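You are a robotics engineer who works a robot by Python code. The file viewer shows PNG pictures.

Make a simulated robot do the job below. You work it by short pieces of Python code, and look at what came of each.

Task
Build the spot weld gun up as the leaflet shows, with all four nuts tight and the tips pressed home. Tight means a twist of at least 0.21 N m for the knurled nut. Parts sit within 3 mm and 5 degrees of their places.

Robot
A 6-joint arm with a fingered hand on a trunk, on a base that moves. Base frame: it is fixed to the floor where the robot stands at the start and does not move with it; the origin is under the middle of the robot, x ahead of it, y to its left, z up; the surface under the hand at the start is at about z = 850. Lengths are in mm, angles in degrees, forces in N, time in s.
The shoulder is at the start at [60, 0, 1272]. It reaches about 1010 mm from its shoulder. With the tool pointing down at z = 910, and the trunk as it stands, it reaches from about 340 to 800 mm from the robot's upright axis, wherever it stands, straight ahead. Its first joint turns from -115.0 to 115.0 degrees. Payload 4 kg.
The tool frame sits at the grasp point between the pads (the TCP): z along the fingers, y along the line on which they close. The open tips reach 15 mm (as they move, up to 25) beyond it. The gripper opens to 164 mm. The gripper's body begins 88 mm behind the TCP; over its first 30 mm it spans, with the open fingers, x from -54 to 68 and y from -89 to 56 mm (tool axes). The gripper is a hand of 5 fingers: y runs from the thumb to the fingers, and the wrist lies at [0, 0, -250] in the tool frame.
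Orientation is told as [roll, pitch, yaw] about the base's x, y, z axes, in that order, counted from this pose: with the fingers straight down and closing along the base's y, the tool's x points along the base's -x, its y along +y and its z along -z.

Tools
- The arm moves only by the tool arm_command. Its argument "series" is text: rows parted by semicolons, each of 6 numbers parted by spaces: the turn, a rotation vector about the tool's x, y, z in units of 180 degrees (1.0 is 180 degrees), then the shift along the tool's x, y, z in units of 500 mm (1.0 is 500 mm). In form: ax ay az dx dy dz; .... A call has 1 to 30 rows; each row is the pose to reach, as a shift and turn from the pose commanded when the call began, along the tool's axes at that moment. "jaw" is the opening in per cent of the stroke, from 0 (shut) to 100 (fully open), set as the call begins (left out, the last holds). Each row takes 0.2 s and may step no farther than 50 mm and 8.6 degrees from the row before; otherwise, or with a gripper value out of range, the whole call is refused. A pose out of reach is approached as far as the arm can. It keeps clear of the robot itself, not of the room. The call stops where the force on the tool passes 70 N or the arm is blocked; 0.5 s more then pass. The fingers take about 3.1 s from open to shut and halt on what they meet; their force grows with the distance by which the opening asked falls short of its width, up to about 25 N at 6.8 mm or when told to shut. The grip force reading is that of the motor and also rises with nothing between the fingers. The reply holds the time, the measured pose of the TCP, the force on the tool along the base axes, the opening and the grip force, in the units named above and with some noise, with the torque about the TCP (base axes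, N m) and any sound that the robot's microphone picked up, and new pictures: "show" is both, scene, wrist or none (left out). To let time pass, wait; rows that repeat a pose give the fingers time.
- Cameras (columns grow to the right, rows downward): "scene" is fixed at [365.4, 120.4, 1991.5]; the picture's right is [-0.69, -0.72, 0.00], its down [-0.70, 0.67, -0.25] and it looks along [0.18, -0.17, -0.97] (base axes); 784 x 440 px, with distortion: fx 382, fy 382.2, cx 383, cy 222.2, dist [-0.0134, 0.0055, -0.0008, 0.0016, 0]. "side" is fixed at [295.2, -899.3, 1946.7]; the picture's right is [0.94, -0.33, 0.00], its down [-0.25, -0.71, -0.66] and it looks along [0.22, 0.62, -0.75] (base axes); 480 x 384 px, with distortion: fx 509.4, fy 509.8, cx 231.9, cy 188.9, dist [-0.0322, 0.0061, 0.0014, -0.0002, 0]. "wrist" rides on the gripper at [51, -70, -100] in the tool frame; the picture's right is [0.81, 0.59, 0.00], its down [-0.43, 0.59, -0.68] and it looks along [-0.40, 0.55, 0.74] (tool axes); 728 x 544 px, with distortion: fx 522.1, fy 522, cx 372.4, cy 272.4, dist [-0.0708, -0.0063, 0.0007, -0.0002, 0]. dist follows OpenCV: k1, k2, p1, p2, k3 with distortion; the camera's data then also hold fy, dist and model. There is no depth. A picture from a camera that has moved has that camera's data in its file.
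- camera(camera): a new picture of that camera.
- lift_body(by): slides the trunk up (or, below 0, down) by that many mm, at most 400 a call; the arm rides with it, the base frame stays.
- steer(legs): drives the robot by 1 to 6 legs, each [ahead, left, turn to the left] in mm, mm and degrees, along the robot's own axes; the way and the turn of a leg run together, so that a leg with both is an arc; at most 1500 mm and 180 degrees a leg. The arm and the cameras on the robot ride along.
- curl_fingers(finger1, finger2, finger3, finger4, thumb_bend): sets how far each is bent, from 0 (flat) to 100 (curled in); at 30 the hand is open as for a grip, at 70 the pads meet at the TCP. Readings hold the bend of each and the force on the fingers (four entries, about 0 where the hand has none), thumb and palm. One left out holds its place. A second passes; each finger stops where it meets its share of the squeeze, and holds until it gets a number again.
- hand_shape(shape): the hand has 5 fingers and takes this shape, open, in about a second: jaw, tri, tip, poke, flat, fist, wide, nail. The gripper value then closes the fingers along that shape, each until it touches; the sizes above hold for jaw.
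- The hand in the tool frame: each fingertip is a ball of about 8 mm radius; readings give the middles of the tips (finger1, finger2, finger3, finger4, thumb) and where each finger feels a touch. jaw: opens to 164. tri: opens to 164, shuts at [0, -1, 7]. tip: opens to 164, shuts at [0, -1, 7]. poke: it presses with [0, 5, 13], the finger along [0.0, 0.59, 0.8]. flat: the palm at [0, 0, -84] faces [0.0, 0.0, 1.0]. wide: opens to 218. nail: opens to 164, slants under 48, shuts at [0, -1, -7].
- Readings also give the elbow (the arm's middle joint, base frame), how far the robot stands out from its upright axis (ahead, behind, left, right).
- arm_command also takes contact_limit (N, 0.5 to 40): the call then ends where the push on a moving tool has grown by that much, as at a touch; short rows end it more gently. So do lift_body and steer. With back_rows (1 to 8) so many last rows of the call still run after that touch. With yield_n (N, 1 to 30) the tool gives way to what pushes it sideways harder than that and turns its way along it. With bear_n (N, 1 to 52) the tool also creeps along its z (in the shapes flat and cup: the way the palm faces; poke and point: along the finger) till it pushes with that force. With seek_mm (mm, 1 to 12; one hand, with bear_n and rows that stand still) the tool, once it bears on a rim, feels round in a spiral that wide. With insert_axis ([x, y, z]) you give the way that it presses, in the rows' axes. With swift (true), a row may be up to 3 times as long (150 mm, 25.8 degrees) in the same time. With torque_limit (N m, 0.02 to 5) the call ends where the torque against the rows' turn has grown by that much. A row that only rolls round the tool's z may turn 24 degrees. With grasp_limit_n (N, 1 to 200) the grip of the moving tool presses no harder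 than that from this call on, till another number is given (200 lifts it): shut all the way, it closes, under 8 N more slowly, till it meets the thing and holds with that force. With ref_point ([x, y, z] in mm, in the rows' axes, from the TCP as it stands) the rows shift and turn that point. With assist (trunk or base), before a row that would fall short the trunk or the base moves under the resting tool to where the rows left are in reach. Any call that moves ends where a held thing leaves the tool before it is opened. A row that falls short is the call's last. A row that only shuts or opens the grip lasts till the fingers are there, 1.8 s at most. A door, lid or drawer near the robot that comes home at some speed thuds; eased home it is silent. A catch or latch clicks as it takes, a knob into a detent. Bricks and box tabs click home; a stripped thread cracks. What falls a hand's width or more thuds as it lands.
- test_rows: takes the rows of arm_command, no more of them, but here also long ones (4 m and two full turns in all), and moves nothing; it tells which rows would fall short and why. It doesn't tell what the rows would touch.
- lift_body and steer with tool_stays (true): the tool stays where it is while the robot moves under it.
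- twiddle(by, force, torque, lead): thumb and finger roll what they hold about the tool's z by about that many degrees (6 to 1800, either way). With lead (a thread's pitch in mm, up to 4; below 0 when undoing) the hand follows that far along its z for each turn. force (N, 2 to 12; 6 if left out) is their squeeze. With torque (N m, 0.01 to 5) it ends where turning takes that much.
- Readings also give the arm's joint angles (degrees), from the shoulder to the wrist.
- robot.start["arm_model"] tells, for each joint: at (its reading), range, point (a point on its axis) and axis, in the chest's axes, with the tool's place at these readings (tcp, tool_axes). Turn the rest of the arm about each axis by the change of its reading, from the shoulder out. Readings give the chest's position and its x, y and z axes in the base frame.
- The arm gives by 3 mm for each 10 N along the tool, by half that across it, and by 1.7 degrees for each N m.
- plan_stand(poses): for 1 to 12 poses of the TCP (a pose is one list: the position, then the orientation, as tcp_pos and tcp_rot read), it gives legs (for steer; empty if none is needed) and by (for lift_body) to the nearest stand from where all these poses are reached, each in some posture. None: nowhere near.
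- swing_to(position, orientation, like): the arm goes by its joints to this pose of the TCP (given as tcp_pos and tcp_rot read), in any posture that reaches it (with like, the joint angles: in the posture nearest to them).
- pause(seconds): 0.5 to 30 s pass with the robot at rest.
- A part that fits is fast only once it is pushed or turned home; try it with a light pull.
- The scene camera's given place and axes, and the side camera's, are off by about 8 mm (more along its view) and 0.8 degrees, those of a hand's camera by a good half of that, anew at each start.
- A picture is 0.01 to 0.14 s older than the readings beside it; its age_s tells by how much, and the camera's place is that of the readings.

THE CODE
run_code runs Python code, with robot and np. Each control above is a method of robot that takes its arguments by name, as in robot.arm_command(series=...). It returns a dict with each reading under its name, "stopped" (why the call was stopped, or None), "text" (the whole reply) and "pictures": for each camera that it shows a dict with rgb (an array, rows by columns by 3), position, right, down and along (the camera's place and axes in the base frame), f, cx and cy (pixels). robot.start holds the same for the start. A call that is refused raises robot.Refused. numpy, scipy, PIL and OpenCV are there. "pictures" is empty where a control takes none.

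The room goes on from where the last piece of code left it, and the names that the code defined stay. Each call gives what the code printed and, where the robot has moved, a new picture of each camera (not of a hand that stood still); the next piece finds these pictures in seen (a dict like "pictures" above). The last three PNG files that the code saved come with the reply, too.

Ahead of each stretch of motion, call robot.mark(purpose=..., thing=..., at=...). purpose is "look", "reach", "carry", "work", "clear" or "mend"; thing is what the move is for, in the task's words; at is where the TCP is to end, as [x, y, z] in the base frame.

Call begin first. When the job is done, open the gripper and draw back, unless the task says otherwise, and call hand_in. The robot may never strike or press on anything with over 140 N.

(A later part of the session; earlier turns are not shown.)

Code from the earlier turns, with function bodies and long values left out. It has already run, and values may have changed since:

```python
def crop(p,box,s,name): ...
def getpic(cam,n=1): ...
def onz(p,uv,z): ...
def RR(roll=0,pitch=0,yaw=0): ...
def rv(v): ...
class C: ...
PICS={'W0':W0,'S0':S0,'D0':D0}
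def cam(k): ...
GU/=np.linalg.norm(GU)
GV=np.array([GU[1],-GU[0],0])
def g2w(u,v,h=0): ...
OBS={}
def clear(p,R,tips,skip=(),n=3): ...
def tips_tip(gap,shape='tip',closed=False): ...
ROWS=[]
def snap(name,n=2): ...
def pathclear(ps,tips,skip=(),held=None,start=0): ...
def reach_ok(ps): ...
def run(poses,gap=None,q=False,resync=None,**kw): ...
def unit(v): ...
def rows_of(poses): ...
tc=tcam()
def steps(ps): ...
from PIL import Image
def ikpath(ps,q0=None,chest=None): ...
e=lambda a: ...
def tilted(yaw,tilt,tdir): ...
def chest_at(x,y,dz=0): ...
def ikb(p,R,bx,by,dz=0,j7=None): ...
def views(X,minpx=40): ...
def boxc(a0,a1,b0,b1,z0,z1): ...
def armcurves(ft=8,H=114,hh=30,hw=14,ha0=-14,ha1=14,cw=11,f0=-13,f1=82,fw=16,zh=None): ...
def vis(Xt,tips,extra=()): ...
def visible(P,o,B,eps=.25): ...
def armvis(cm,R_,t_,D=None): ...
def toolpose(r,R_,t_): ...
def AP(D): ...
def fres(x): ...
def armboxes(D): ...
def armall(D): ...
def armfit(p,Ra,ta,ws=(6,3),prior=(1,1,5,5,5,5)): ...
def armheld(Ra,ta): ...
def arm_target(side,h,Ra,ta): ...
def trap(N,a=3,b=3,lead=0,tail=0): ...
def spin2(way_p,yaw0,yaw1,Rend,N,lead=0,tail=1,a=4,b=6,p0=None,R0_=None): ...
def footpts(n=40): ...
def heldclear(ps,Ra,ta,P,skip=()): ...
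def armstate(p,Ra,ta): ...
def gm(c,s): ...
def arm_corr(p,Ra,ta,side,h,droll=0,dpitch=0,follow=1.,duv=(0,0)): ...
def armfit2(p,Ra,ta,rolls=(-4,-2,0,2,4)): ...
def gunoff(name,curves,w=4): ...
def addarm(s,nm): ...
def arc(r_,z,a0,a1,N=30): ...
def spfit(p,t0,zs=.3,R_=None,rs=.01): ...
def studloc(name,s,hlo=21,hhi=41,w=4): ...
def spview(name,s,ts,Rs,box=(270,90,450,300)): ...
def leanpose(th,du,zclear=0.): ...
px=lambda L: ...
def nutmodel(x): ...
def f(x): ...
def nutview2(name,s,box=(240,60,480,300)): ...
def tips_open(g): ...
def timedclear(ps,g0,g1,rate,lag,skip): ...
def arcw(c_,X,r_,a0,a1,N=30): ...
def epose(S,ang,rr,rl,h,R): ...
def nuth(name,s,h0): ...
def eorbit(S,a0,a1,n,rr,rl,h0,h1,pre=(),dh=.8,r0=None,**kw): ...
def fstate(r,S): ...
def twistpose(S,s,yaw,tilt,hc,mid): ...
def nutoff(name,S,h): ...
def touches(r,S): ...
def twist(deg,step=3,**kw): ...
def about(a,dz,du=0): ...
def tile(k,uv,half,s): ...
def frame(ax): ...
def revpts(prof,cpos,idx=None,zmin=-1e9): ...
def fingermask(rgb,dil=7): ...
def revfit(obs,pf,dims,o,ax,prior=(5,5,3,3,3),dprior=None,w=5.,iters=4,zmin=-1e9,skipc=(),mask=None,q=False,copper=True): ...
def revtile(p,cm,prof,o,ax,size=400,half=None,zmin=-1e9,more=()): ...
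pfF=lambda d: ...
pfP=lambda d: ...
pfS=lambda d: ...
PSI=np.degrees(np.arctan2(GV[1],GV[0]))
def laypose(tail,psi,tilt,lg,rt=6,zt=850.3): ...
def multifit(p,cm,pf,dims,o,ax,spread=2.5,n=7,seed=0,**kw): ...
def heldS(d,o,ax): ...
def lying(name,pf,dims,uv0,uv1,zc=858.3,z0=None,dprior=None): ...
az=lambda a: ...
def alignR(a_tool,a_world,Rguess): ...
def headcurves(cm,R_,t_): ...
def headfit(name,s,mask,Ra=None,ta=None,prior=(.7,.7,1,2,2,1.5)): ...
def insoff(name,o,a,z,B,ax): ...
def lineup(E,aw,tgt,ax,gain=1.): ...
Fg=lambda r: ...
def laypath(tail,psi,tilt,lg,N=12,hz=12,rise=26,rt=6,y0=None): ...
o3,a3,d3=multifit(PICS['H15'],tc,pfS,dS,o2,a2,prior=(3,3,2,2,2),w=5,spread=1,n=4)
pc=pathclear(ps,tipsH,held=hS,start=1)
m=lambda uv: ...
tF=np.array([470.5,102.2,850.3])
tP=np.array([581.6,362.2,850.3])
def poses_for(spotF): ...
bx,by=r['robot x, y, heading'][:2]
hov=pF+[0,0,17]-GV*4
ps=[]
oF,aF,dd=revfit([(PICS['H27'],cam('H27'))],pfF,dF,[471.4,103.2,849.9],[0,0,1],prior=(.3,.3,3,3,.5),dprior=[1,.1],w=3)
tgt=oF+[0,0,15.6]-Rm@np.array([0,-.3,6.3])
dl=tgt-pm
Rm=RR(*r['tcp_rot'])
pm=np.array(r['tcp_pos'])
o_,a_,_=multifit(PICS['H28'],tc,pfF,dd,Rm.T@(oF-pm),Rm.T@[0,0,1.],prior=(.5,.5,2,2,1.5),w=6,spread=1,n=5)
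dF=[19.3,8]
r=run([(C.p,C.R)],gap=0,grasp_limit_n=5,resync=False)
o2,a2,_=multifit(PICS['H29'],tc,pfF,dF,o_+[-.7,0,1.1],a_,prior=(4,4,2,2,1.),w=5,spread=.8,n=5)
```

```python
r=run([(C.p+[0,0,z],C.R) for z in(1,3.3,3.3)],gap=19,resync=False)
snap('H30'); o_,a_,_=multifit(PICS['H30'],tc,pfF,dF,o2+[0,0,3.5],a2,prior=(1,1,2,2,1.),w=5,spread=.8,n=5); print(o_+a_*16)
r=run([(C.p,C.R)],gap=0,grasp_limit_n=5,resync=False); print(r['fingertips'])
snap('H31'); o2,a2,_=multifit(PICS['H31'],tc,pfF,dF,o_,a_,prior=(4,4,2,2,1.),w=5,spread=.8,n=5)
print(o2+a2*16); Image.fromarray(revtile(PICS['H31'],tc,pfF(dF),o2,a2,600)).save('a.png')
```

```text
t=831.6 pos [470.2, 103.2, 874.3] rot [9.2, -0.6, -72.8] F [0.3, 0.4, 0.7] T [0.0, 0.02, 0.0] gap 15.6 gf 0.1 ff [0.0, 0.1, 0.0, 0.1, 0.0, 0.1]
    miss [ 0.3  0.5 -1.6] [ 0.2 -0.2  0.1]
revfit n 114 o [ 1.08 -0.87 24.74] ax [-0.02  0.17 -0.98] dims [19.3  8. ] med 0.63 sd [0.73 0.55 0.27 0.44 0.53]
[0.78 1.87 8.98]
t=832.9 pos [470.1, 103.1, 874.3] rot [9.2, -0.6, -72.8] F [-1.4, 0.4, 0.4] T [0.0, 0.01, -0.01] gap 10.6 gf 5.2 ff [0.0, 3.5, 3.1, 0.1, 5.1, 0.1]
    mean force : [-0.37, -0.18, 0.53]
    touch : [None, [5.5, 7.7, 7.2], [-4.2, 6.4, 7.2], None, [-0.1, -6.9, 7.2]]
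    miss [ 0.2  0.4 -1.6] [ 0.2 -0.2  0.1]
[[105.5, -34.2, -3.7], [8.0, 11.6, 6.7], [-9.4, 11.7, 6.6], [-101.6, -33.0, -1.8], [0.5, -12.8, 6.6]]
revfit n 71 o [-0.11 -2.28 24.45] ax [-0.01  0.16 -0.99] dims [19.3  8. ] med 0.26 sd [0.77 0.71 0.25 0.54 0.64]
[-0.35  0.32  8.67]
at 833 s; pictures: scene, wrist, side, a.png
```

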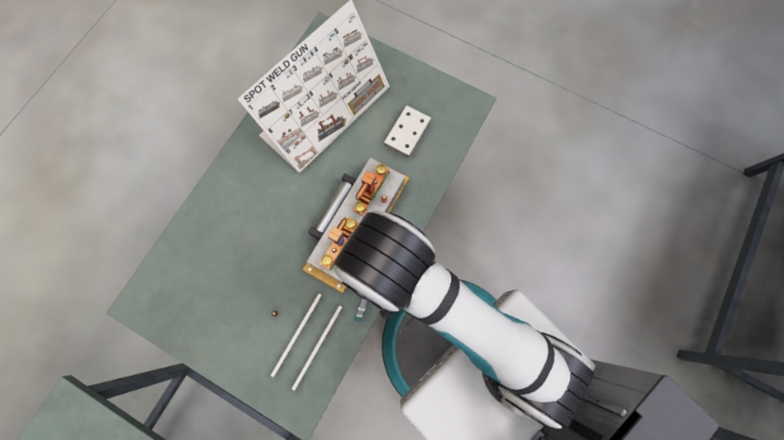

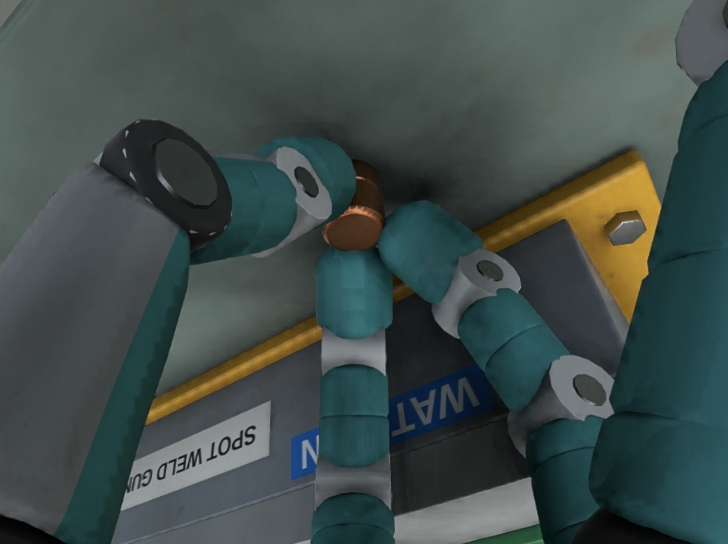

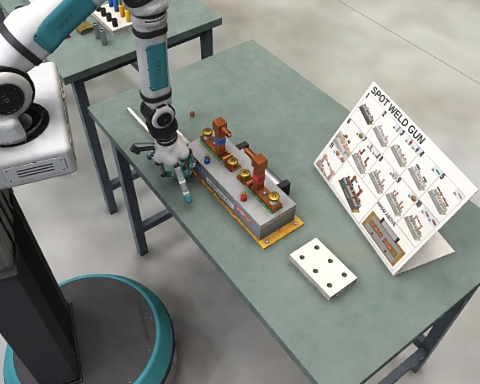

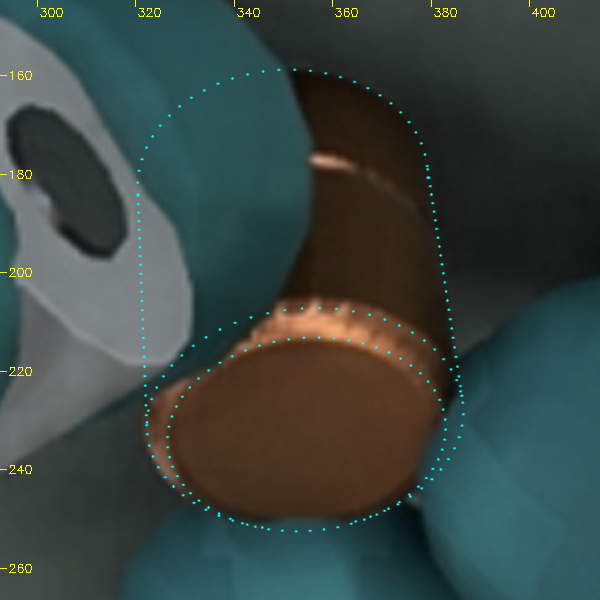

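```python
OBS.pop('tipF',None); OBS['tipP']=('c',tP[:2],8.2,850.2,869.7)
tipsH=tips_tip(11,closed=True); hF=np.array([np.r_[o2+a2*8,9],np.r_[o2+a2*12,8]])
spotF=g2w(315,125,0); psi1=-163; lam=41
pl,Rl=laypose(spotF,psi1,lam,17.5,8); hov=pl+[0,0,9]
zt=C.p[2]
def gz(u,v,z): p=g2w(u,v,0); p[2]=z; return p
p1=C.p+[0,0,12]-GV*3; N=19
pts=[p for p,_ in spin2([p1+[0,0,16]-GV*12+GU*10,gz(260,-125,zt+32),gz(320,-20,zt+34),hov+[0,0,34]-GV*25,hov],0,0,C.R,N,a=3,b=5,p0=p1)]
ps=[(C.p+[0,0,4]-GV*1,C.R),(p1,C.R)]
yw=PSI-90+(psi1-PSI+90)*trap(N,2,2,3,3); l1=9*(1-trap(N,2,2,1,11)); l2=lam*trap(N,2,2,9,1)
for p,y_,a,b in zip(pts,yw,l1,l2):
    ps.append((p,rv(np.cross([0,0,1.],e(90+psi1))*b)@rv(np.cross([0,0,1.],-e(az(p-[bx,by,0])))*a)@RR(0,0,y_)))
print(steps(ps),pathclear(ps,tipsH,held=hF,start=1)); print(pathclear(ps,r['fingertips'],start=1))
Q=ikpath(ps); print(Q[:,[0,1,3,4,5,6]].round().T); print(robot.test_rows(series=rows_of(ps))['text'][:100])
```

```text
(np.float64(24.9), np.float64(9.9)) [(6.8, 'table', 'held', 1), (10.1, 'gun', 'f2.0', 1), (20.1, 'rail2', 'held', 8), (23.0, 'rail1', 'held', 12)]
[(9.3, 'gun', 'f2.0', 1), (10.9, 'table', 'f2.2', 20), (30.1, 'rail2', 'f2.2', 7), (32.4, 'rail1', 'f3.2', 12)]
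[[-14. -14. -15. -16. -20. -24. -27. -30. -33. -34. -35. -34. -32. -29. -25. -23. -20. -18. -16. -16. -16.]
 [ 51.  50.  49.  48.  47.  46.  46.  47.  48.  49.  50.  51.  53.  55.  57.  61.  65.  69.  73.  75.  76.]
 [131. 132. 133. 133. 133. 132. 130. 126. 122. 118. 114. 110. 106. 102.  98.  92.  86.  80.  76.  73.  72.]
 [  1.   1.   1.   2.   2.   4. -24.  -1.  -0.   0.   0.   5.  18.  31.  39.  46.  50.  54.  57.  58.  58.]
 [-11. -11. -11. -10.  -7.  -4.   0.   5.   9.  13.  16.  18.  20.  24.  28.  34.  39.  45.  49.  51.  51.]
 [ -5.  -5.  -4.  -3.   0.   5.  43.  31.  41.  50.  59.  61.  55.  48.  46.  47.  48.  46.  44.  43.  43.]]
every row is in reach
fingertips at the last pose, as now bent (base frame): [[742.0, 387.0, 908.0],
at 833 s; pictures: scene, wrist, side
```

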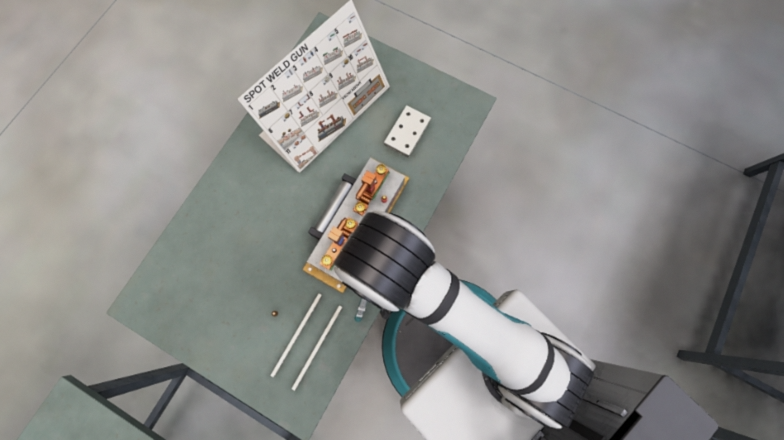

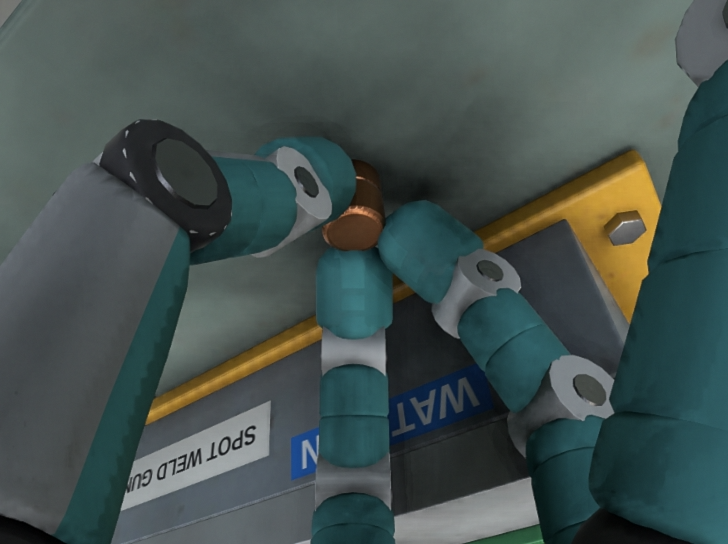

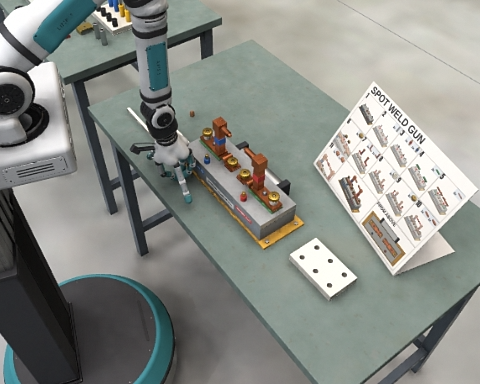

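```python
N=21
pts=[p for p,_ in spin2([p1+[0,0,16]-GV*12+GU*10,gz(260,-125,zt+32),gz(320,-20,zt+34),hov+[0,0,34]-GV*25,hov],0,0,C.R,N,a=3,b=6,p0=p1)]
ps=[(C.p+[0,0,4]-GV*1,C.R),(p1,C.R)]
yw=PSI-90+(psi1-PSI+90)*trap(N,2,4,2,3); l1=9*(1-trap(N,2,2,1,12)); l2=lam*trap(N,3,2,10,1)
for p,y_,a,b in zip(pts,yw,l1,l2):
    ps.append((p,rv(np.cross([0,0,1.],e(90+psi1))*b)@rv(np.cross([0,0,1.],-e(az(p-[bx,by,0])))*a)@RR(0,0,y_)))
pc=pathclear(ps,tipsH,held=hF,start=1); print(steps(ps),pc,pathclear(ps,r['fingertips'],start=1)); assert steps(ps)[1]<8.55 and pc[0][0]>5; reach_ok(ps)
robot.mark(purpose='carry',thing='flat tip',at=[float(x) for x in pl])
r=run(ps[:2],resync=False)
snap('H32',1); o3,a3,_=multifit(PICS['H32'],tc,pfF,dF,o2,a2,prior=(4,4,1,1,1.),w=4,spread=.6,n=3)
if r['finger forces'][4]>3 and abs(o3[2]-o2[2])<1.5:
    r=run(ps[2:],resync=False)
    snap('H33'); o3,a3,_=multifit(PICS['H33'],tc,pfF,dF,o3,a3,prior=(5,5,2,2,1.),w=5,spread=.8,n=5)
Image.fromarray(revtile(PICS[list(PICS)[-1]],tc,pfF(dF),o3,a3,600)).save('a.png')
```

```text
(np.float64(22.7), np.float64(8.7)) [(6.8, 'table', 'held', 1), (10.1, 'gun', 'f2.0', 1), (20.0, 'rail2', 'held', 9), (22.9, 'rail1', 'held', 13)] [(9.3, 'gun', 'f2.0', 1), (10.9, 'table', 'f2.2', 22), (30.2, 'rail2', 'f2.2', 8), (32.7, 'rail1', 'f2.2', 12)]
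Traceback (most recent call last):
  File "code396", line 7, in <module>
    pc=pathclear(ps,tipsH,held=hF,start=1); print(steps(ps),pc,pathclear(ps,r['fingertips'],start=1)); assert steps(ps)[1]<8.55 and pc[0][0]>5; reach_ok(ps)
                                                                                                              ^^^^^^^^^^^^^^^^^^^^^^^^^^^^^^^^
AssertionError
at 833 s; pictures: none, as the robot has not moved
```

```python
ps=[(C.p+[0,0,4]-GV*1,C.R),(p1,C.R)]
yw=PSI-90+(psi1-PSI+90)*trap(N,2,4,1,2); l1=9*(1-trap(N,2,2,1,12)); l2=lam*trap(N,3,2,10,1)
for p,y_,a,b in zip(pts,yw,l1,l2):
    ps.append((p,rv(np.cross([0,0,1.],e(90+psi1))*b)@rv(np.cross([0,0,1.],-e(az(p-[bx,by,0])))*a)@RR(0,0,y_)))
pc=pathclear(ps,tipsH,held=hF,start=1); pc2=pathclear(ps,r['fingertips'],start=1); print(steps(ps),pc,pc2); assert steps(ps)[1]<8.55 and pc[0][0]>5 and pc2[0][0]>5; reach_ok(ps)
robot.mark(purpose='carry',thing='flat tip',at=[float(x) for x in pl])
r=run(ps[:2],resync=False)
snap('H32',1); o3,a3,_=multifit(PICS['H32'],tc,pfF,dF,o2,a2,prior=(4,4,1,1,1.),w=4,spread=.6,n=3)
if r['finger forces'][4]>3 and abs(o3[2]-o2[2])<1.5:
    r=run(ps[2:],resync=False)
    snap('H33'); o3,a3,_=multifit(PICS['H33'],tc,pfF,dF,o3,a3,prior=(5,5,2,2,1.),w=5,spread=.8,n=5)
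Image.fromarray(revtile(PICS[list(PICS)[-1]],tc,pfF(dF),o3,a3,600)).save('a.png')
```

```text
(np.float64(22.7), np.float64(8.0)) [(6.8, 'table', 'held', 1), (10.1, 'gun', 'f2.0', 1), (20.0, 'rail2', 'held', 9), (22.9, 'rail1', 'held', 13)] [(9.3, 'gun', 'f2.0', 1), (10.9, 'table', 'f2.2', 22), (30.2, 'rail2', 'f2.2', 8), (32.7, 'rail1', 'f2.2', 12)]
t=833.7 pos [467.2, 101.1, 887.5] rot [9.2, -0.6, -72.8] F [0.3, -0.3, -0.7] T [0.01, 0.01, 0.01] gap 10.8 gf 4.4 ff [0.0, 3.6, 2.9, 0.0, 5.3, 0.1]
    touch : [None, [5.4, 7.3, 7.4], [-4.9, 7.5, 7.0], None, [0.3, -7.3, 8.1]]
    miss [ 0.1 -0.7 -0.4] [ 0.2 -0.2  0.1]
revfit n 87 o [-0.4  -1.88 24.56] ax [-0.01  0.14 -0.99] dims [19.3  8. ] med 0.33 sd [0.68 0.54 0.23 0.46 0.59]
t=838.3 pos [649.3, 333.7, 883.1] rot [-41.3, -0.1, -162.9] F [-1.1, 0.8, 0.9] T [-0.02, -0.02, 0.01] gap 11.5 gf 5.4 ff [0.1, 3.2, 3.0, 0.0, 4.8, 0.0]
    touch : [None, [4.4, 8.2, 7.4], [-4.5, 7.6, 6.4], None, [0.2, -7.2, 6.9]]
    miss [ 2.2 -0.1  0.8] [0.3 0.2 0.1]
revfit n 78 o [-0.54 -1.29 25.07] ax [-0.    0.17 -0.99] dims [19.3  8. ] med 0.28 sd [0.73 0.46 0.24 0.5  0.62]
at 838 s; pictures: scene, wrist, side, a.png
```

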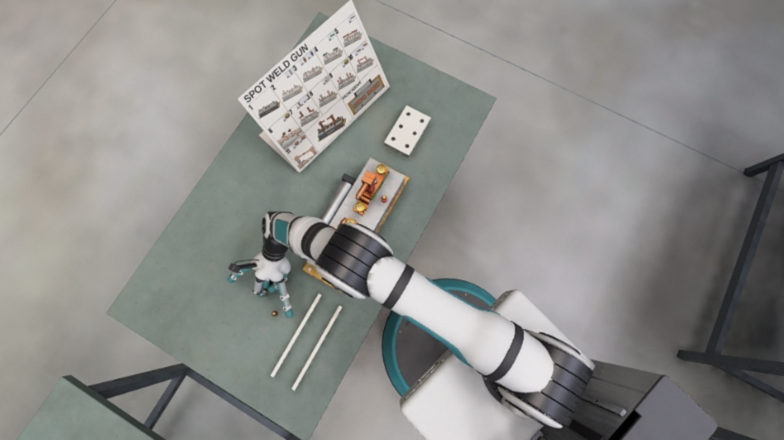

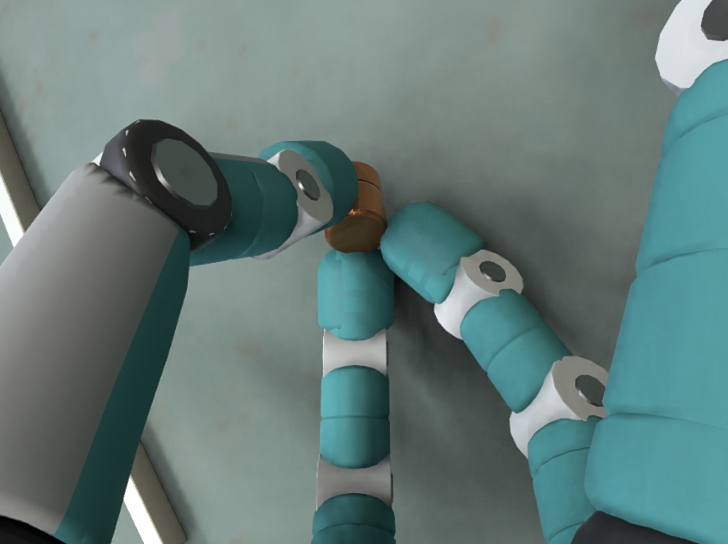

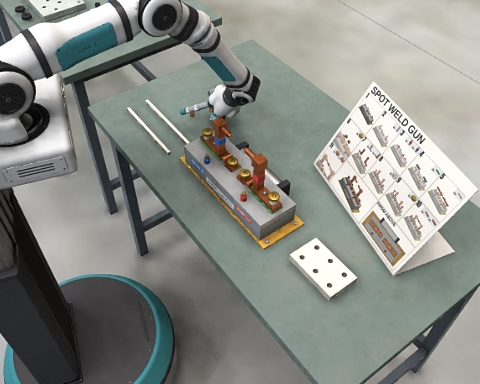

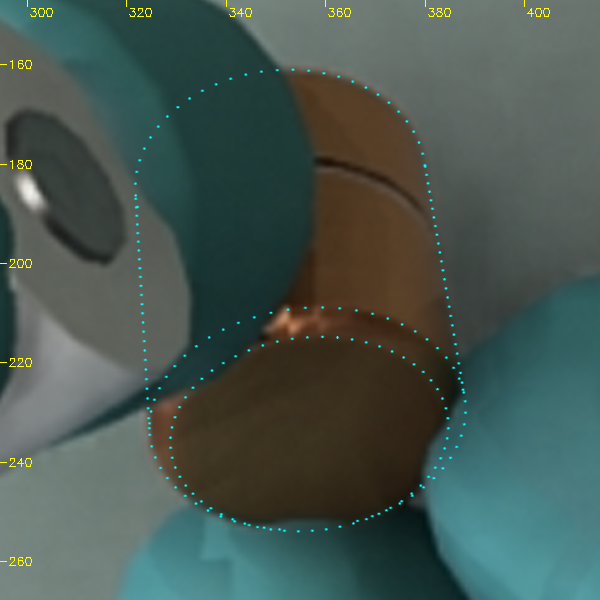

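```python
Rm=RR(*r['tcp_rot']); pm=np.array(r['tcp_pos']); aw=Rm@a3; te=pm+Rm@o3; low=te[2]-7.7*np.hypot(*aw[:2]); print(te,aw,low)
dz=low-850.3
r=run([(C.p-[0,0,z],C.R) for z in(dz*.45,dz*.8,dz-.3,dz+.6,dz+1.5)],contact_limit=1.5,resync=False); print(r['stopped'],r['fingertips'])
snap('H34'); o4,a4,_=multifit(PICS['H34'],tc,pfF,dF,o3,a3,prior=(5,5,2,2,1.),w=4,spread=.8,n=4)
```

```text
[643.6  350.27 865.12] [ 0.23 -0.74  0.63] 859.1478555700205
t=840.1 pos [648.6, 333.5, 873.2] rot [-41.3, -0.1, -162.9] F [0.1, 0.0, 1.3] T [0.02, 0.04, 0.03] gap 11.5 gf 5.0 ff [0.0, 3.2, 3.1, 0.1, 5.3, 0.0]
   STOPPED: stopped in row 5: the force on the tool changed by as much as was asked; the commanded pose now lies on the row's line, as far along as the tool got
    touch : [None, [5.6, 7.2, 6.7], [-4.7, 9.2, 6.6], None, [0.5, -7.0, 7.5]]
    miss [ 1.5 -0.3  1.2] [0.3 0.2 0.1]
stopped in row 5: the force on the tool changed by as much as was asked; the commanded pose now lies on the row's line, as far along as the tool got [[93.1, -30.3, 2.6], [9.1, 12.8, 7.2], [-9.4, 11.7, 6.6], [-101.3, -33.0, -1.3], [0.3, -13.3, 5.8]]
revfit n 75 o [-0.05 -2.64 24.44] ax [-0.02  0.21 -0.98] dims [19.3  8. ] med 0.26 sd [0.75 0.51 0.28 0.59 0.69]
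at 840 s; pictures: scene, wrist, side
```

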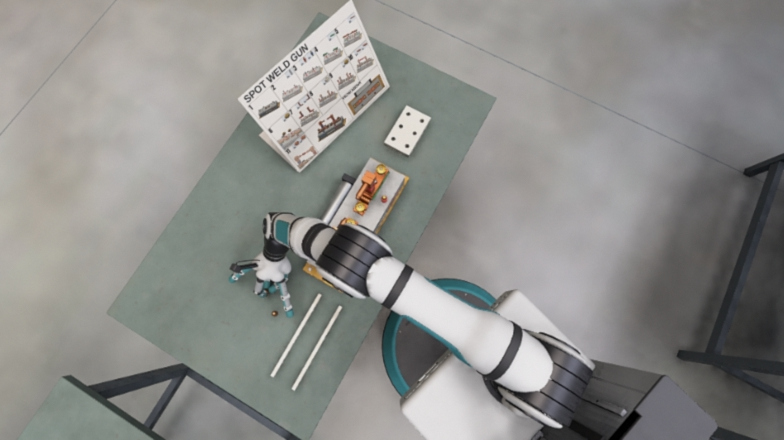

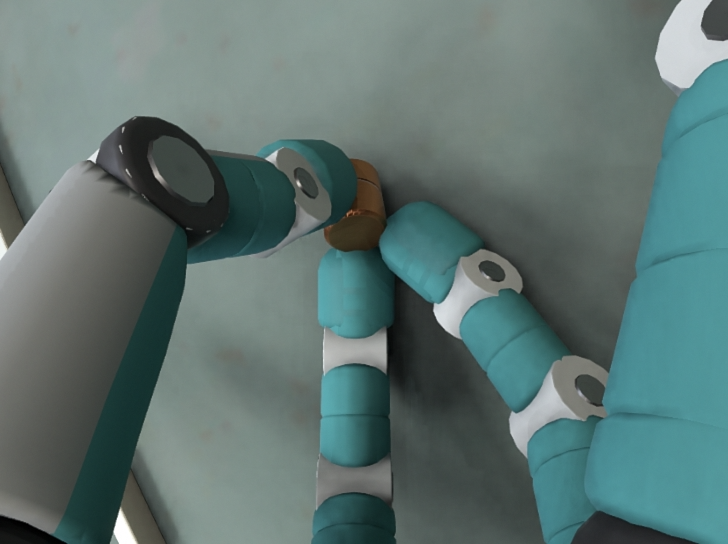

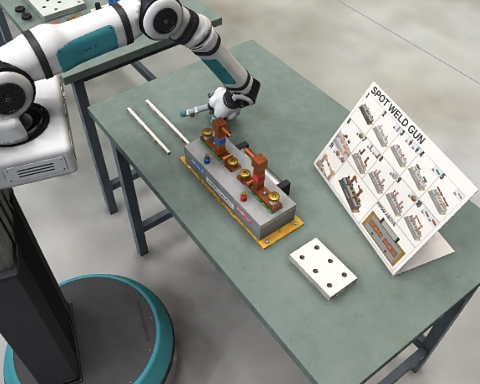

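```python
r=run([(C.p+[0,0,z],C.R) for z in(3.2,6.4,7.6,7.6)],gap=34,resync=False)
getpic('wrist',2); snap('H35'); crop(PICS['H35'],(250,110,510,340),4,'a.png')
```

```text
t=841.3 pos [648.9, 333.5, 880.0] rot [-41.2, -0.1, -162.9] F [0.9, 0.3, -0.5] T [-0.03, -0.02, -0.02] gap 32.2 gf 0.1 ff [0.1, 0.0, 0.0, 0.0, 0.0, 0.1]
    miss [ 1.8 -0.3 -0.8] [0.2 0.2 0.1]
at 841 s; pictures: scene, wrist, side, a.png
```

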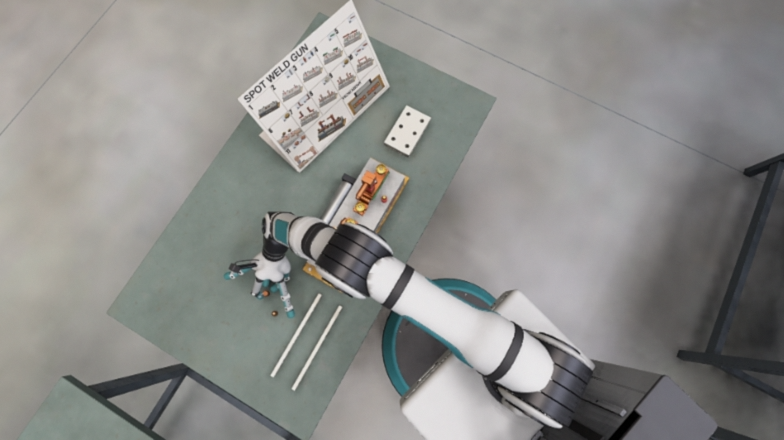

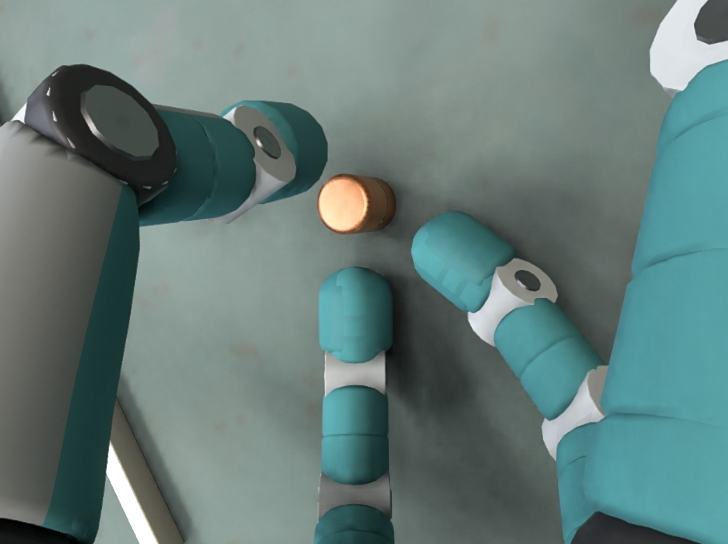

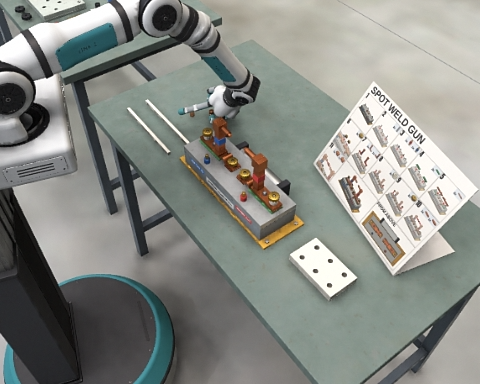

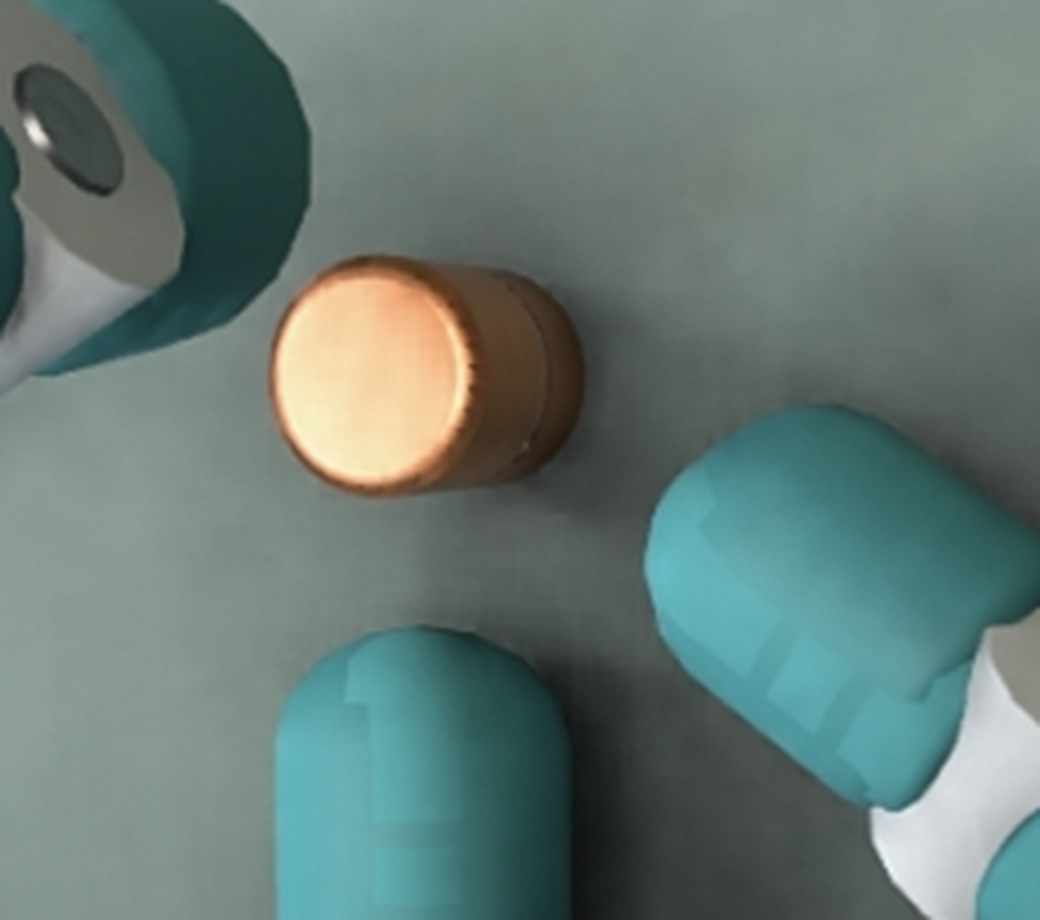

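```python
cm=cam('H35'); top=onz(cm,(343,203.5),869.6); print(top)
oF,aF,_=multifit(PICS['H35'],cm,pfF,dF,np.r_[top[:2],850.3],[0,0,1],prior=(1,1,2,2,1.),w=4,spread=.8,n=4)
ld=e(90+psi1); rr=PICS['H34']['r']; R_=RR(*rr['tcp_rot']); te=np.array(rr['tcp_pos'])+R_@o4; aw=R_@a4; piv=te+7.7*(ld*aw[2]-np.array([0,0,np.hypot(*aw[:2])])); print(piv,(oF-piv)@ld,(oF-piv)@e(psi1))
Rm=RR(*r['tcp_rot']); pm=np.array(r['tcp_pos'])
for i in(1,2,4): w=pm+Rm@np.array(r['fingertips'][i])-oF; print(i,np.round([w@ld,w@e(psi1),w[2]],1))
for x in ROWS[-40:]:
    if 'jaw' in x['kw']: print(round(x['r']['t']-x['prev']['t'],1),len(x['poses']),round(x['kw']['jaw']),x['prev']['finger_gap'],x['r']['finger_gap'])
```

```text
[643.35 344.65 869.6 ]
revfit n 198 o [642.58 344.68 849.21] ax [-0.  0.  1.] dims [19.3  8. ] med 0.27 sd [0.29 0.35 0.19 0.08 0.46]
[644.55 346.39 850.41] 1.0617837973866544 2.375255935883674
1 [ 23.7 -16.7  12.9]
2 [22.6 11.8 13.8]
4 [-9.8 -3.1 41.9]
1.5 1 0 35.1 11.0
1.3 4 26 11.3 39.8
1.5 1 0 40.5 13.9
2.2 3 21 13.0 33.6
1.7 1 0 33.6 12.1
1.5 5 26 12.0 43.1
0.9 2 0 42.7 25.5
0.7 1 0 25.5 15.4
1.2 3 0 15.4 15.5
2.3 1 15 14.3 23.5
1.3 1 0 23.5 10.4
1.1 3 12 10.4 15.6
1.3 1 0 15.6 10.6
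1.2 4 21 11.5 32.2
at 841 s; pictures: none, as the robot has not moved
```

```python
cF=np.array([643.0,344.7,850.3]); OBS['tipF']=('c',cF[:2],8,850.2,869.6)
fall=e(PSI+270)
psiD=PSI+270+126-180-360; RD=RR(0,0,psiD); print(psiD)
f3t=np.array([-.588*24.5,.809*24.5,16.6]); tD=cF+fall*4+[0,0,19.3]-RD@f3t; hov=tD+[0,0,5]
ps=spin2([C.p+[0,0,14],hov+[0,0,14],hov],psi1,psiD,RD,9,lead=0,tail=1,a=1.5,b=2.5)
print(steps(ps),pathclear(ps,tips_tip(34))); Q=ikpath(ps); print(Q[:,[0,1,3,4,5,6]].round().T)
print(clear(tD+fall*20,RD,tips_tip(34),skip=('tipF',)))
```

```text
-126.79611797630457
(np.float64(6.0), np.float64(9.5)) [(4.8, 'table', 'f3.2', 0), (6.6, 'tipF', 'f3.2', 8), (26.2, 'tipP', 'f5.2', 8)]
[[-16. -18. -21. -24. -28. -31. -33. -34. -34.]
 [ 75.  74.  72.  71.  70.  69.  68.  69.  69.]
 [ 72.  71.  70.  70.  70.  71.  72.  73.  72.]
 [ 55.  48.  38.  28.  19.   9.   3.   0.   0.]
 [ 51.  50.  48.  47.  45.  42.  40.  39.  39.]
 [ 45.  49.  54.  58.  62.  66.  69.  71.  71.]]
[(21.0, 'table', 'f5.2'), (24.9, 'tipP', 'f5.2'), (32.7, 'rail1', 'f4.2')]
at 841 s; pictures: none, as the robot has not moved
```

```python
ps=spin2([C.p+[0,0,14],hov+[0,0,14],hov],psi1,psiD,RD,11,lead=0,tail=1,a=1.5,b=2.5); print(steps(ps),pathclear(ps,tips_tip(34))); reach_ok(ps)
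robot.mark(purpose='mend',thing='flat tip',at=[float(x) for x in tD])
r=run(ps,resync=False)
snap('H36'); cm=cam('H36'); oF,aF,_=multifit(PICS['H36'],cm,pfF,dF,cF,[0,0,1],prior=(.5,.5,3,3,1.),w=6,spread=1.5,n=5)
Rm=RR(*r['tcp_rot']); pm=np.array(r['tcp_pos']); w=pm+Rm@np.array(r['fingertips'][2])-oF; print(r['fingertips'][2],np.round([w@fall,w@e(PSI),w[2]],1))
Image.fromarray(revtile(PICS['H36'],cm,pfF(dF),oF,aF,600,half=70)).save('a.png')
```

```text
(np.float64(4.7), np.float64(7.0)) [(4.6, 'table', 'f3.2', 0), (6.6, 'tipF', 'f3.2', 10), (26.1, 'tipP', 'f5.2', 10)]
t=844.0 pos [638.4, 366.4, 891.2] rot [-0.4, 0.0, -126.8] F [-0.1, 0.4, -0.5] T [0.02, -0.01, 0.02] gap 34.0 gf 0.1 ff [0.0, 0.1, 0.0, 0.1, 0.1, 0.0]
    miss [1.5 2.1 0. ] [ 0.2  0.3 -0. ]
revfit n 180 o [642.93 345.42 849.61] ax [ 0.01 -0.03  1.  ] dims [19.3  8. ] med 0.37 sd [0.53 0.41 0.12 0.39 0.56]
[-15.8, 19.5, 5.9] [ 3.6  0.5 35.5]
at 844 s; pictures: scene, wrist, side, a.png
```

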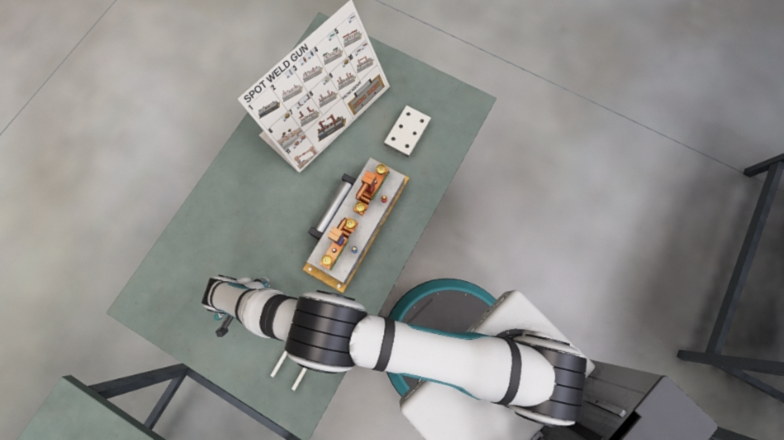

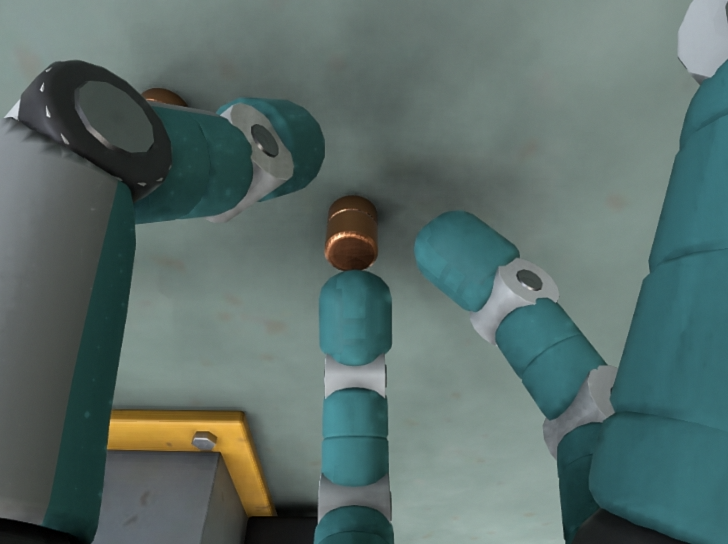

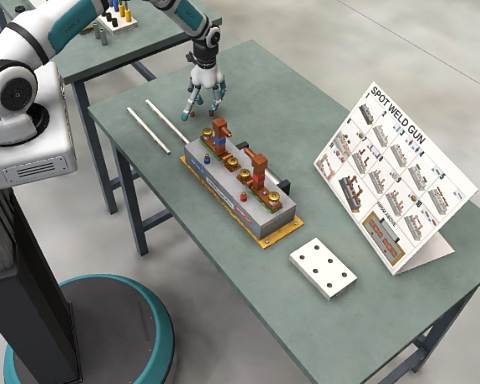

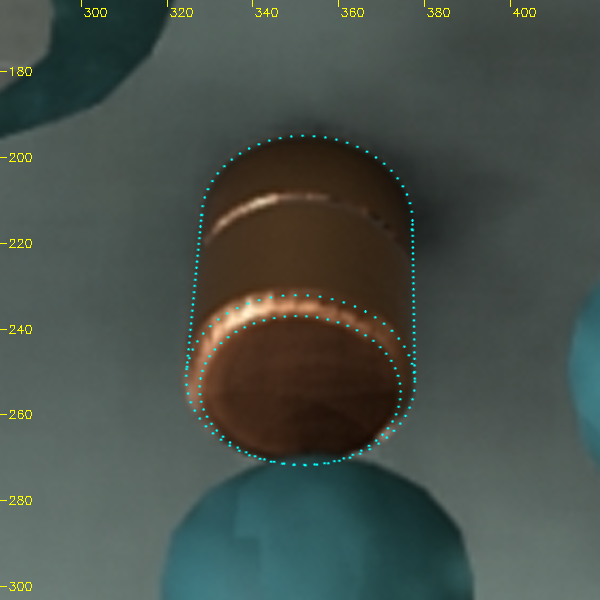

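```python
r=run([(C.p-[0,0,z]-e(PSI)*.4,C.R) for z in(3,5.5,6.9,6.9)],resync=False); print(r['fingertips'],r['finger_gap'])
def trel(r,i,c,f):
    t=r['touch'][i] if r.get('touch') else None
    if t is None: return None
    w=np.array(r['tcp_pos'])+RR(*r['tcp_rot'])@np.array(t)-c; return np.round([w@f,w@np.cross([0,0,1.],f),w[2]],1)
print(trel(r,2,oF,fall))
```

```text
t=845.1 pos [638.6, 364.8, 884.5] rot [-0.3, 0.0, -127.0] F [0.8, -1.2, 3.1] T [-0.12, -0.01, 0.02] gap 34.1 gf 0.1 ff [0.0, 0.0, 3.6, 0.0, 0.0, 0.1]
    touch : [None, None, [-12.3, 19.1, 14.7], None, None]
    miss [2.  0.6 0.2] [ 0.2  0.2 -0.2]
[[111.2, -36.4, -8.9], [13.5, 20.3, 7.3], [-16.0, 19.0, 5.8], [-112.4, -37.5, -10.7], [-0.4, -25.7, 5.1]] 34.1
[ 2.8  2.7 20.1]
at 845 s; pictures: scene, wrist, side
```

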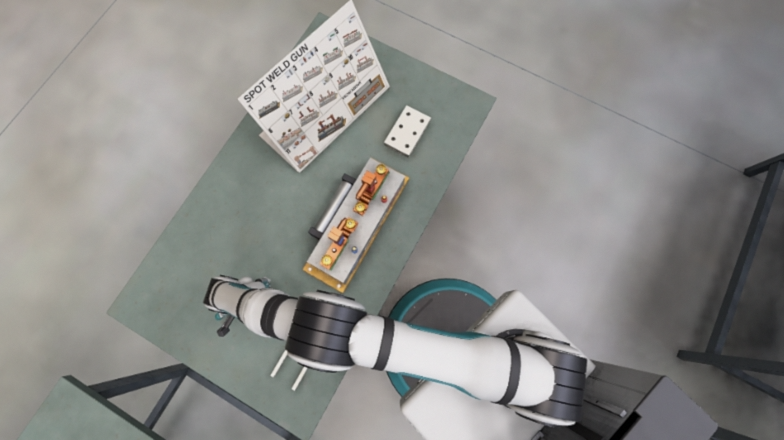

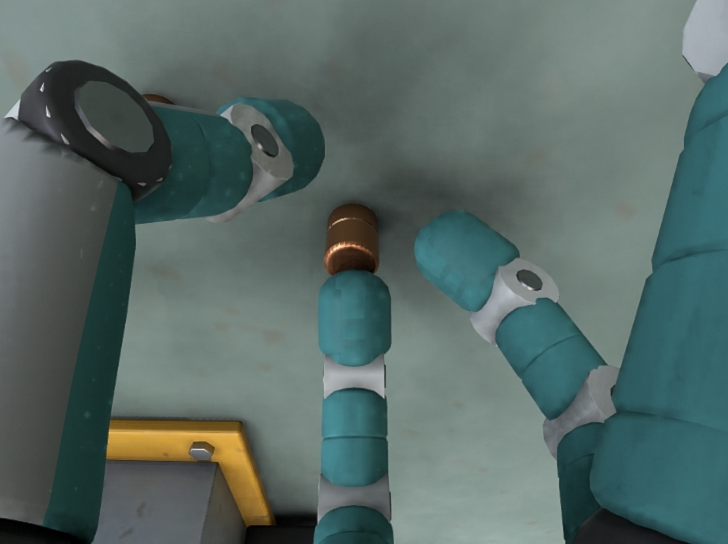

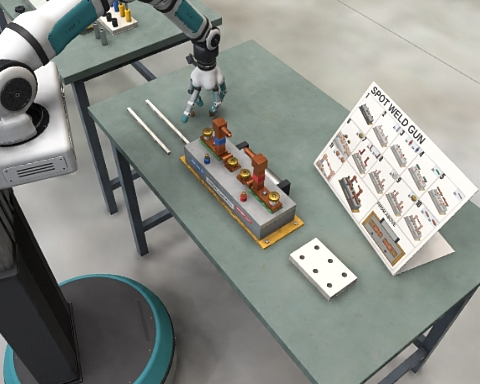

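```python
ps=[(C.p+fall*s+[0,0,z],C.R) for s,z in[(2,.1),(5.5,.4),(9,.4),(12.5,.1),(15.5,-.2),(18,0),(20,1),(21,3)]]
r=run(ps,resync=False)
getpic('wrist',2); snap('H37'); crop(PICS['H37'],(250,150,510,380),3,'a.png')
```

```text
t=847.2 pos [644.6, 345.3, 886.4] rot [-0.4, 0.0, -126.7] F [0.4, 0.1, -0.6] T [0.0, 0.01, 0.02] gap 33.6 gf 0.0 ff [0.0, 0.0, 0.0, 0.0, 0.1, 0.1]
    miss [ 1.8  1.2 -0.9] [0.2 0.3 0.1]
at 847 s; pictures: scene, wrist, side, a.png
```

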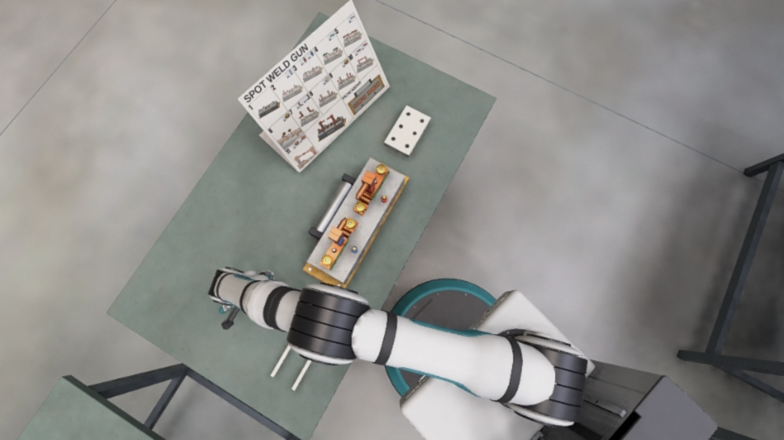

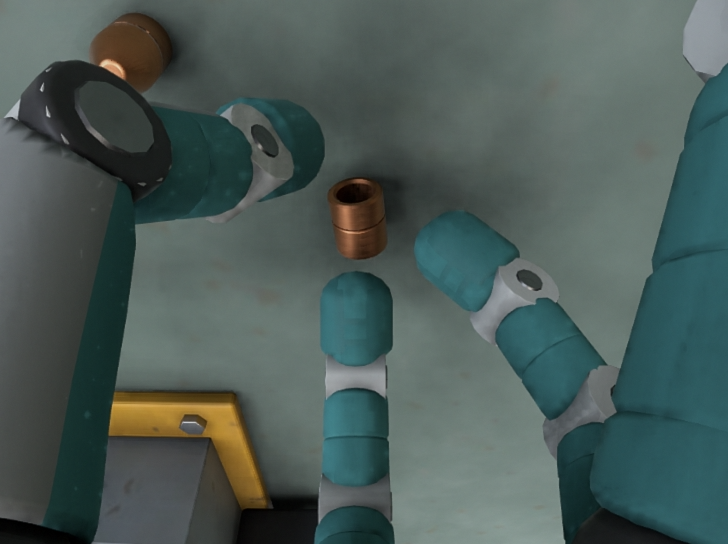

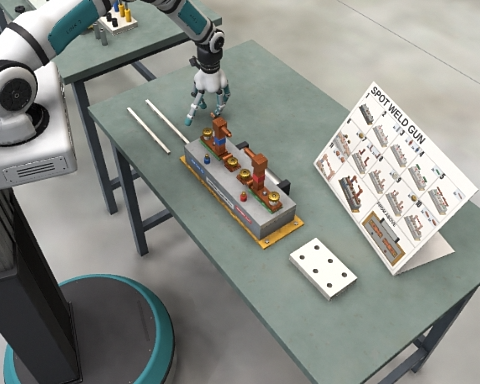

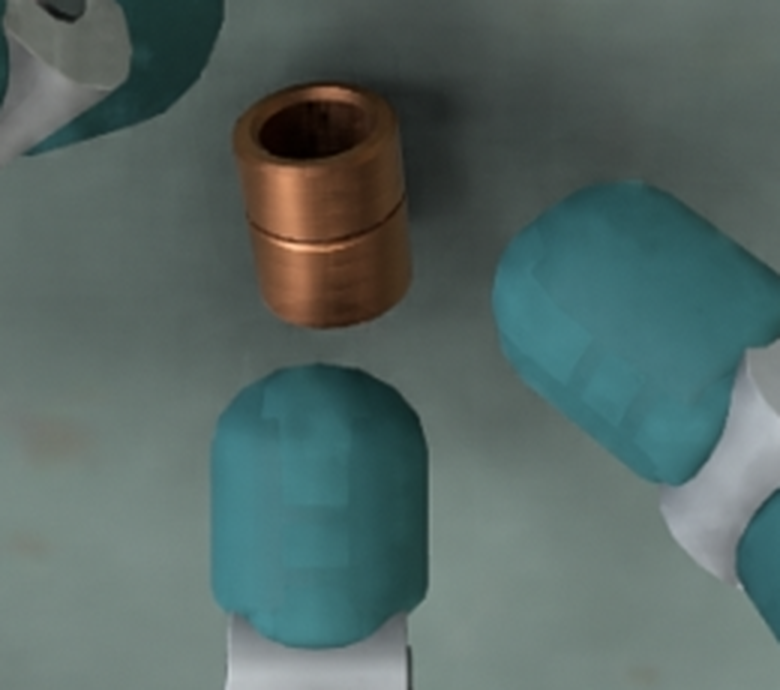

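```python
pfF=lambda d:[(0,0),(0,d[2]),(0,d[1]-.5),(.5,d[1]),(d[3],d[1]),(d[0]-1,d[1]),(d[0],d[1]-1),(d[0],0)]
dF=[19.3,8,5.3,8]
oF,aF,dd=lying('H37',pfF,dF,(356,191),(361,243),dprior=[.5,.05,.5,1.5]); cm=cam('H37')
oF,aF,dd=revfit([(PICS['H37'],cm)],pfF,dd,oF,aF,prior=(4,4,2,2,2),dprior=[.5,.05,.5,1.5],w=3,skipc=(2,))
print(az(aF)); Image.fromarray(revtile(PICS['H37'],cm,pfF(dd),oF,aF,700)).save('a.png')
```

```text
revfit n 275 o [645.72 339.84 855.51] ax [ 0.39 -0.92  0.05] dims [19.3   7.99  5.59  8.21] med 0.43 sd [0.39 0.76 1.12 0.09 0.59 0.23 0.05 0.12 0.16]
revfit n 221 o [645.77 339.63 855.39] ax [ 0.39 -0.92  0.04] dims [19.22  7.99  5.6   8.05] med 0.28 sd [0.38 0.96 0.93 0.1  0.55 0.22 0.05 0.11 0.16]
-67.13489290523587
at 847 s; pictures: a.png
```

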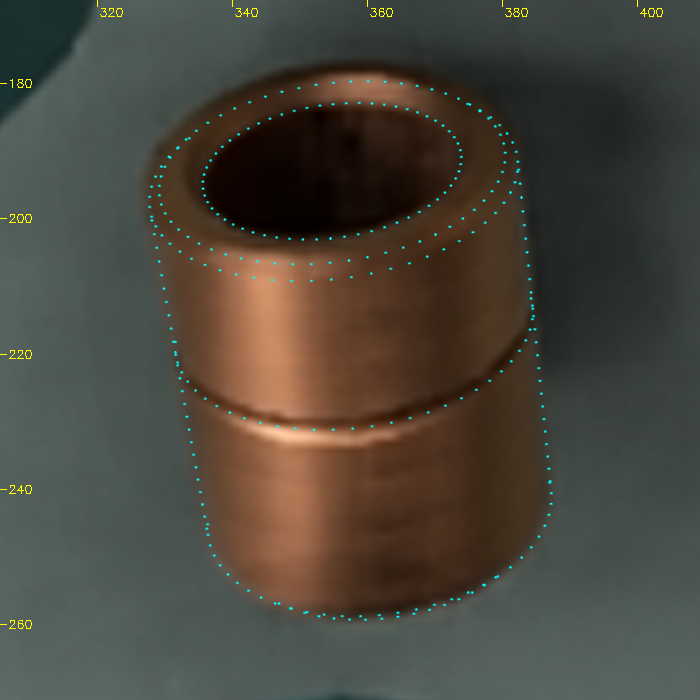

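```python
pfF=lambda d:[(0,0),(0,d[1]-.6),(.6,d[1]),(d[2],d[1]),(d[0]-1,d[1]),(d[0],d[1]-1),(d[0],0)]
dF=[20,8,8.9]
oF,aF,dd=revfit([(PICS['H37'],cm)],pfF,dF,oF-aF*.8,aF,prior=(4,4,2,2,2),dprior=[.5,.05,.5],w=2.5,skipc=(2,))
print(az(aF)); Image.fromarray(revtile(PICS['H37'],cm,pfF(dd),oF,aF,700)).save('a.png')
# shift along the view ray to the known height
ry=unit(oF+aF*10-np.array(cm['position'])); cFl=oF+aF*10; cFl=cFl+ry*(857.8-cFl[2])/ry[2]; print(cFl)
OBS['tipF']=('b',cFl[:2],az(aF),10,8,850.2,866.3)
psi2=az(aF); R2=RR(0,0,psi2); pg=cFl-R2@np.array([0,-1.6,0]); pg[2]=866.6; hov=pg+[0,0,8]
ps=spin2([(C.p+hov)/2+[0,0,10],hov+[0,0,12],hov],psiD,psi2,R2,10,lead=0,tail=2,a=2,b=2.5)
print(steps(ps),pathclear(ps,tips_tip(34)),clear(pg,R2,tips_tip(34)),clear(pg,R2,tips_tip(14,closed=True),skip=('tipF',)))
```

```text
revfit n 187 o [645.36 340.47 855.08] ax [ 0.39 -0.92  0.06] dims [20.28  7.99  9.2 ] med 0.32 sd [0.44 0.76 1.02 0.12 0.59 0.26 0.05 0.18]
-66.98692048309606
[648.87 332.8  857.8 ]
(np.float64(2.9), np.float64(10.4)) [(6.2, 'tipF', 'f3.2', 9), (9.4, 'table', 'f5.2', 9), (18.3, 'gun', 'f4.2', 5)] [(1.4, 'table', 'f5.2'), (6.1, 'tipF', 'f3.2'), (31.5, 'gunplate', 'f4.2')] [(1.2, 'table', 'f1.2'), (19.4, 'tipP', 'f1.2'), (34.2, 'gunplate', 'f4.2')]
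at 847 s; pictures: a.png
```

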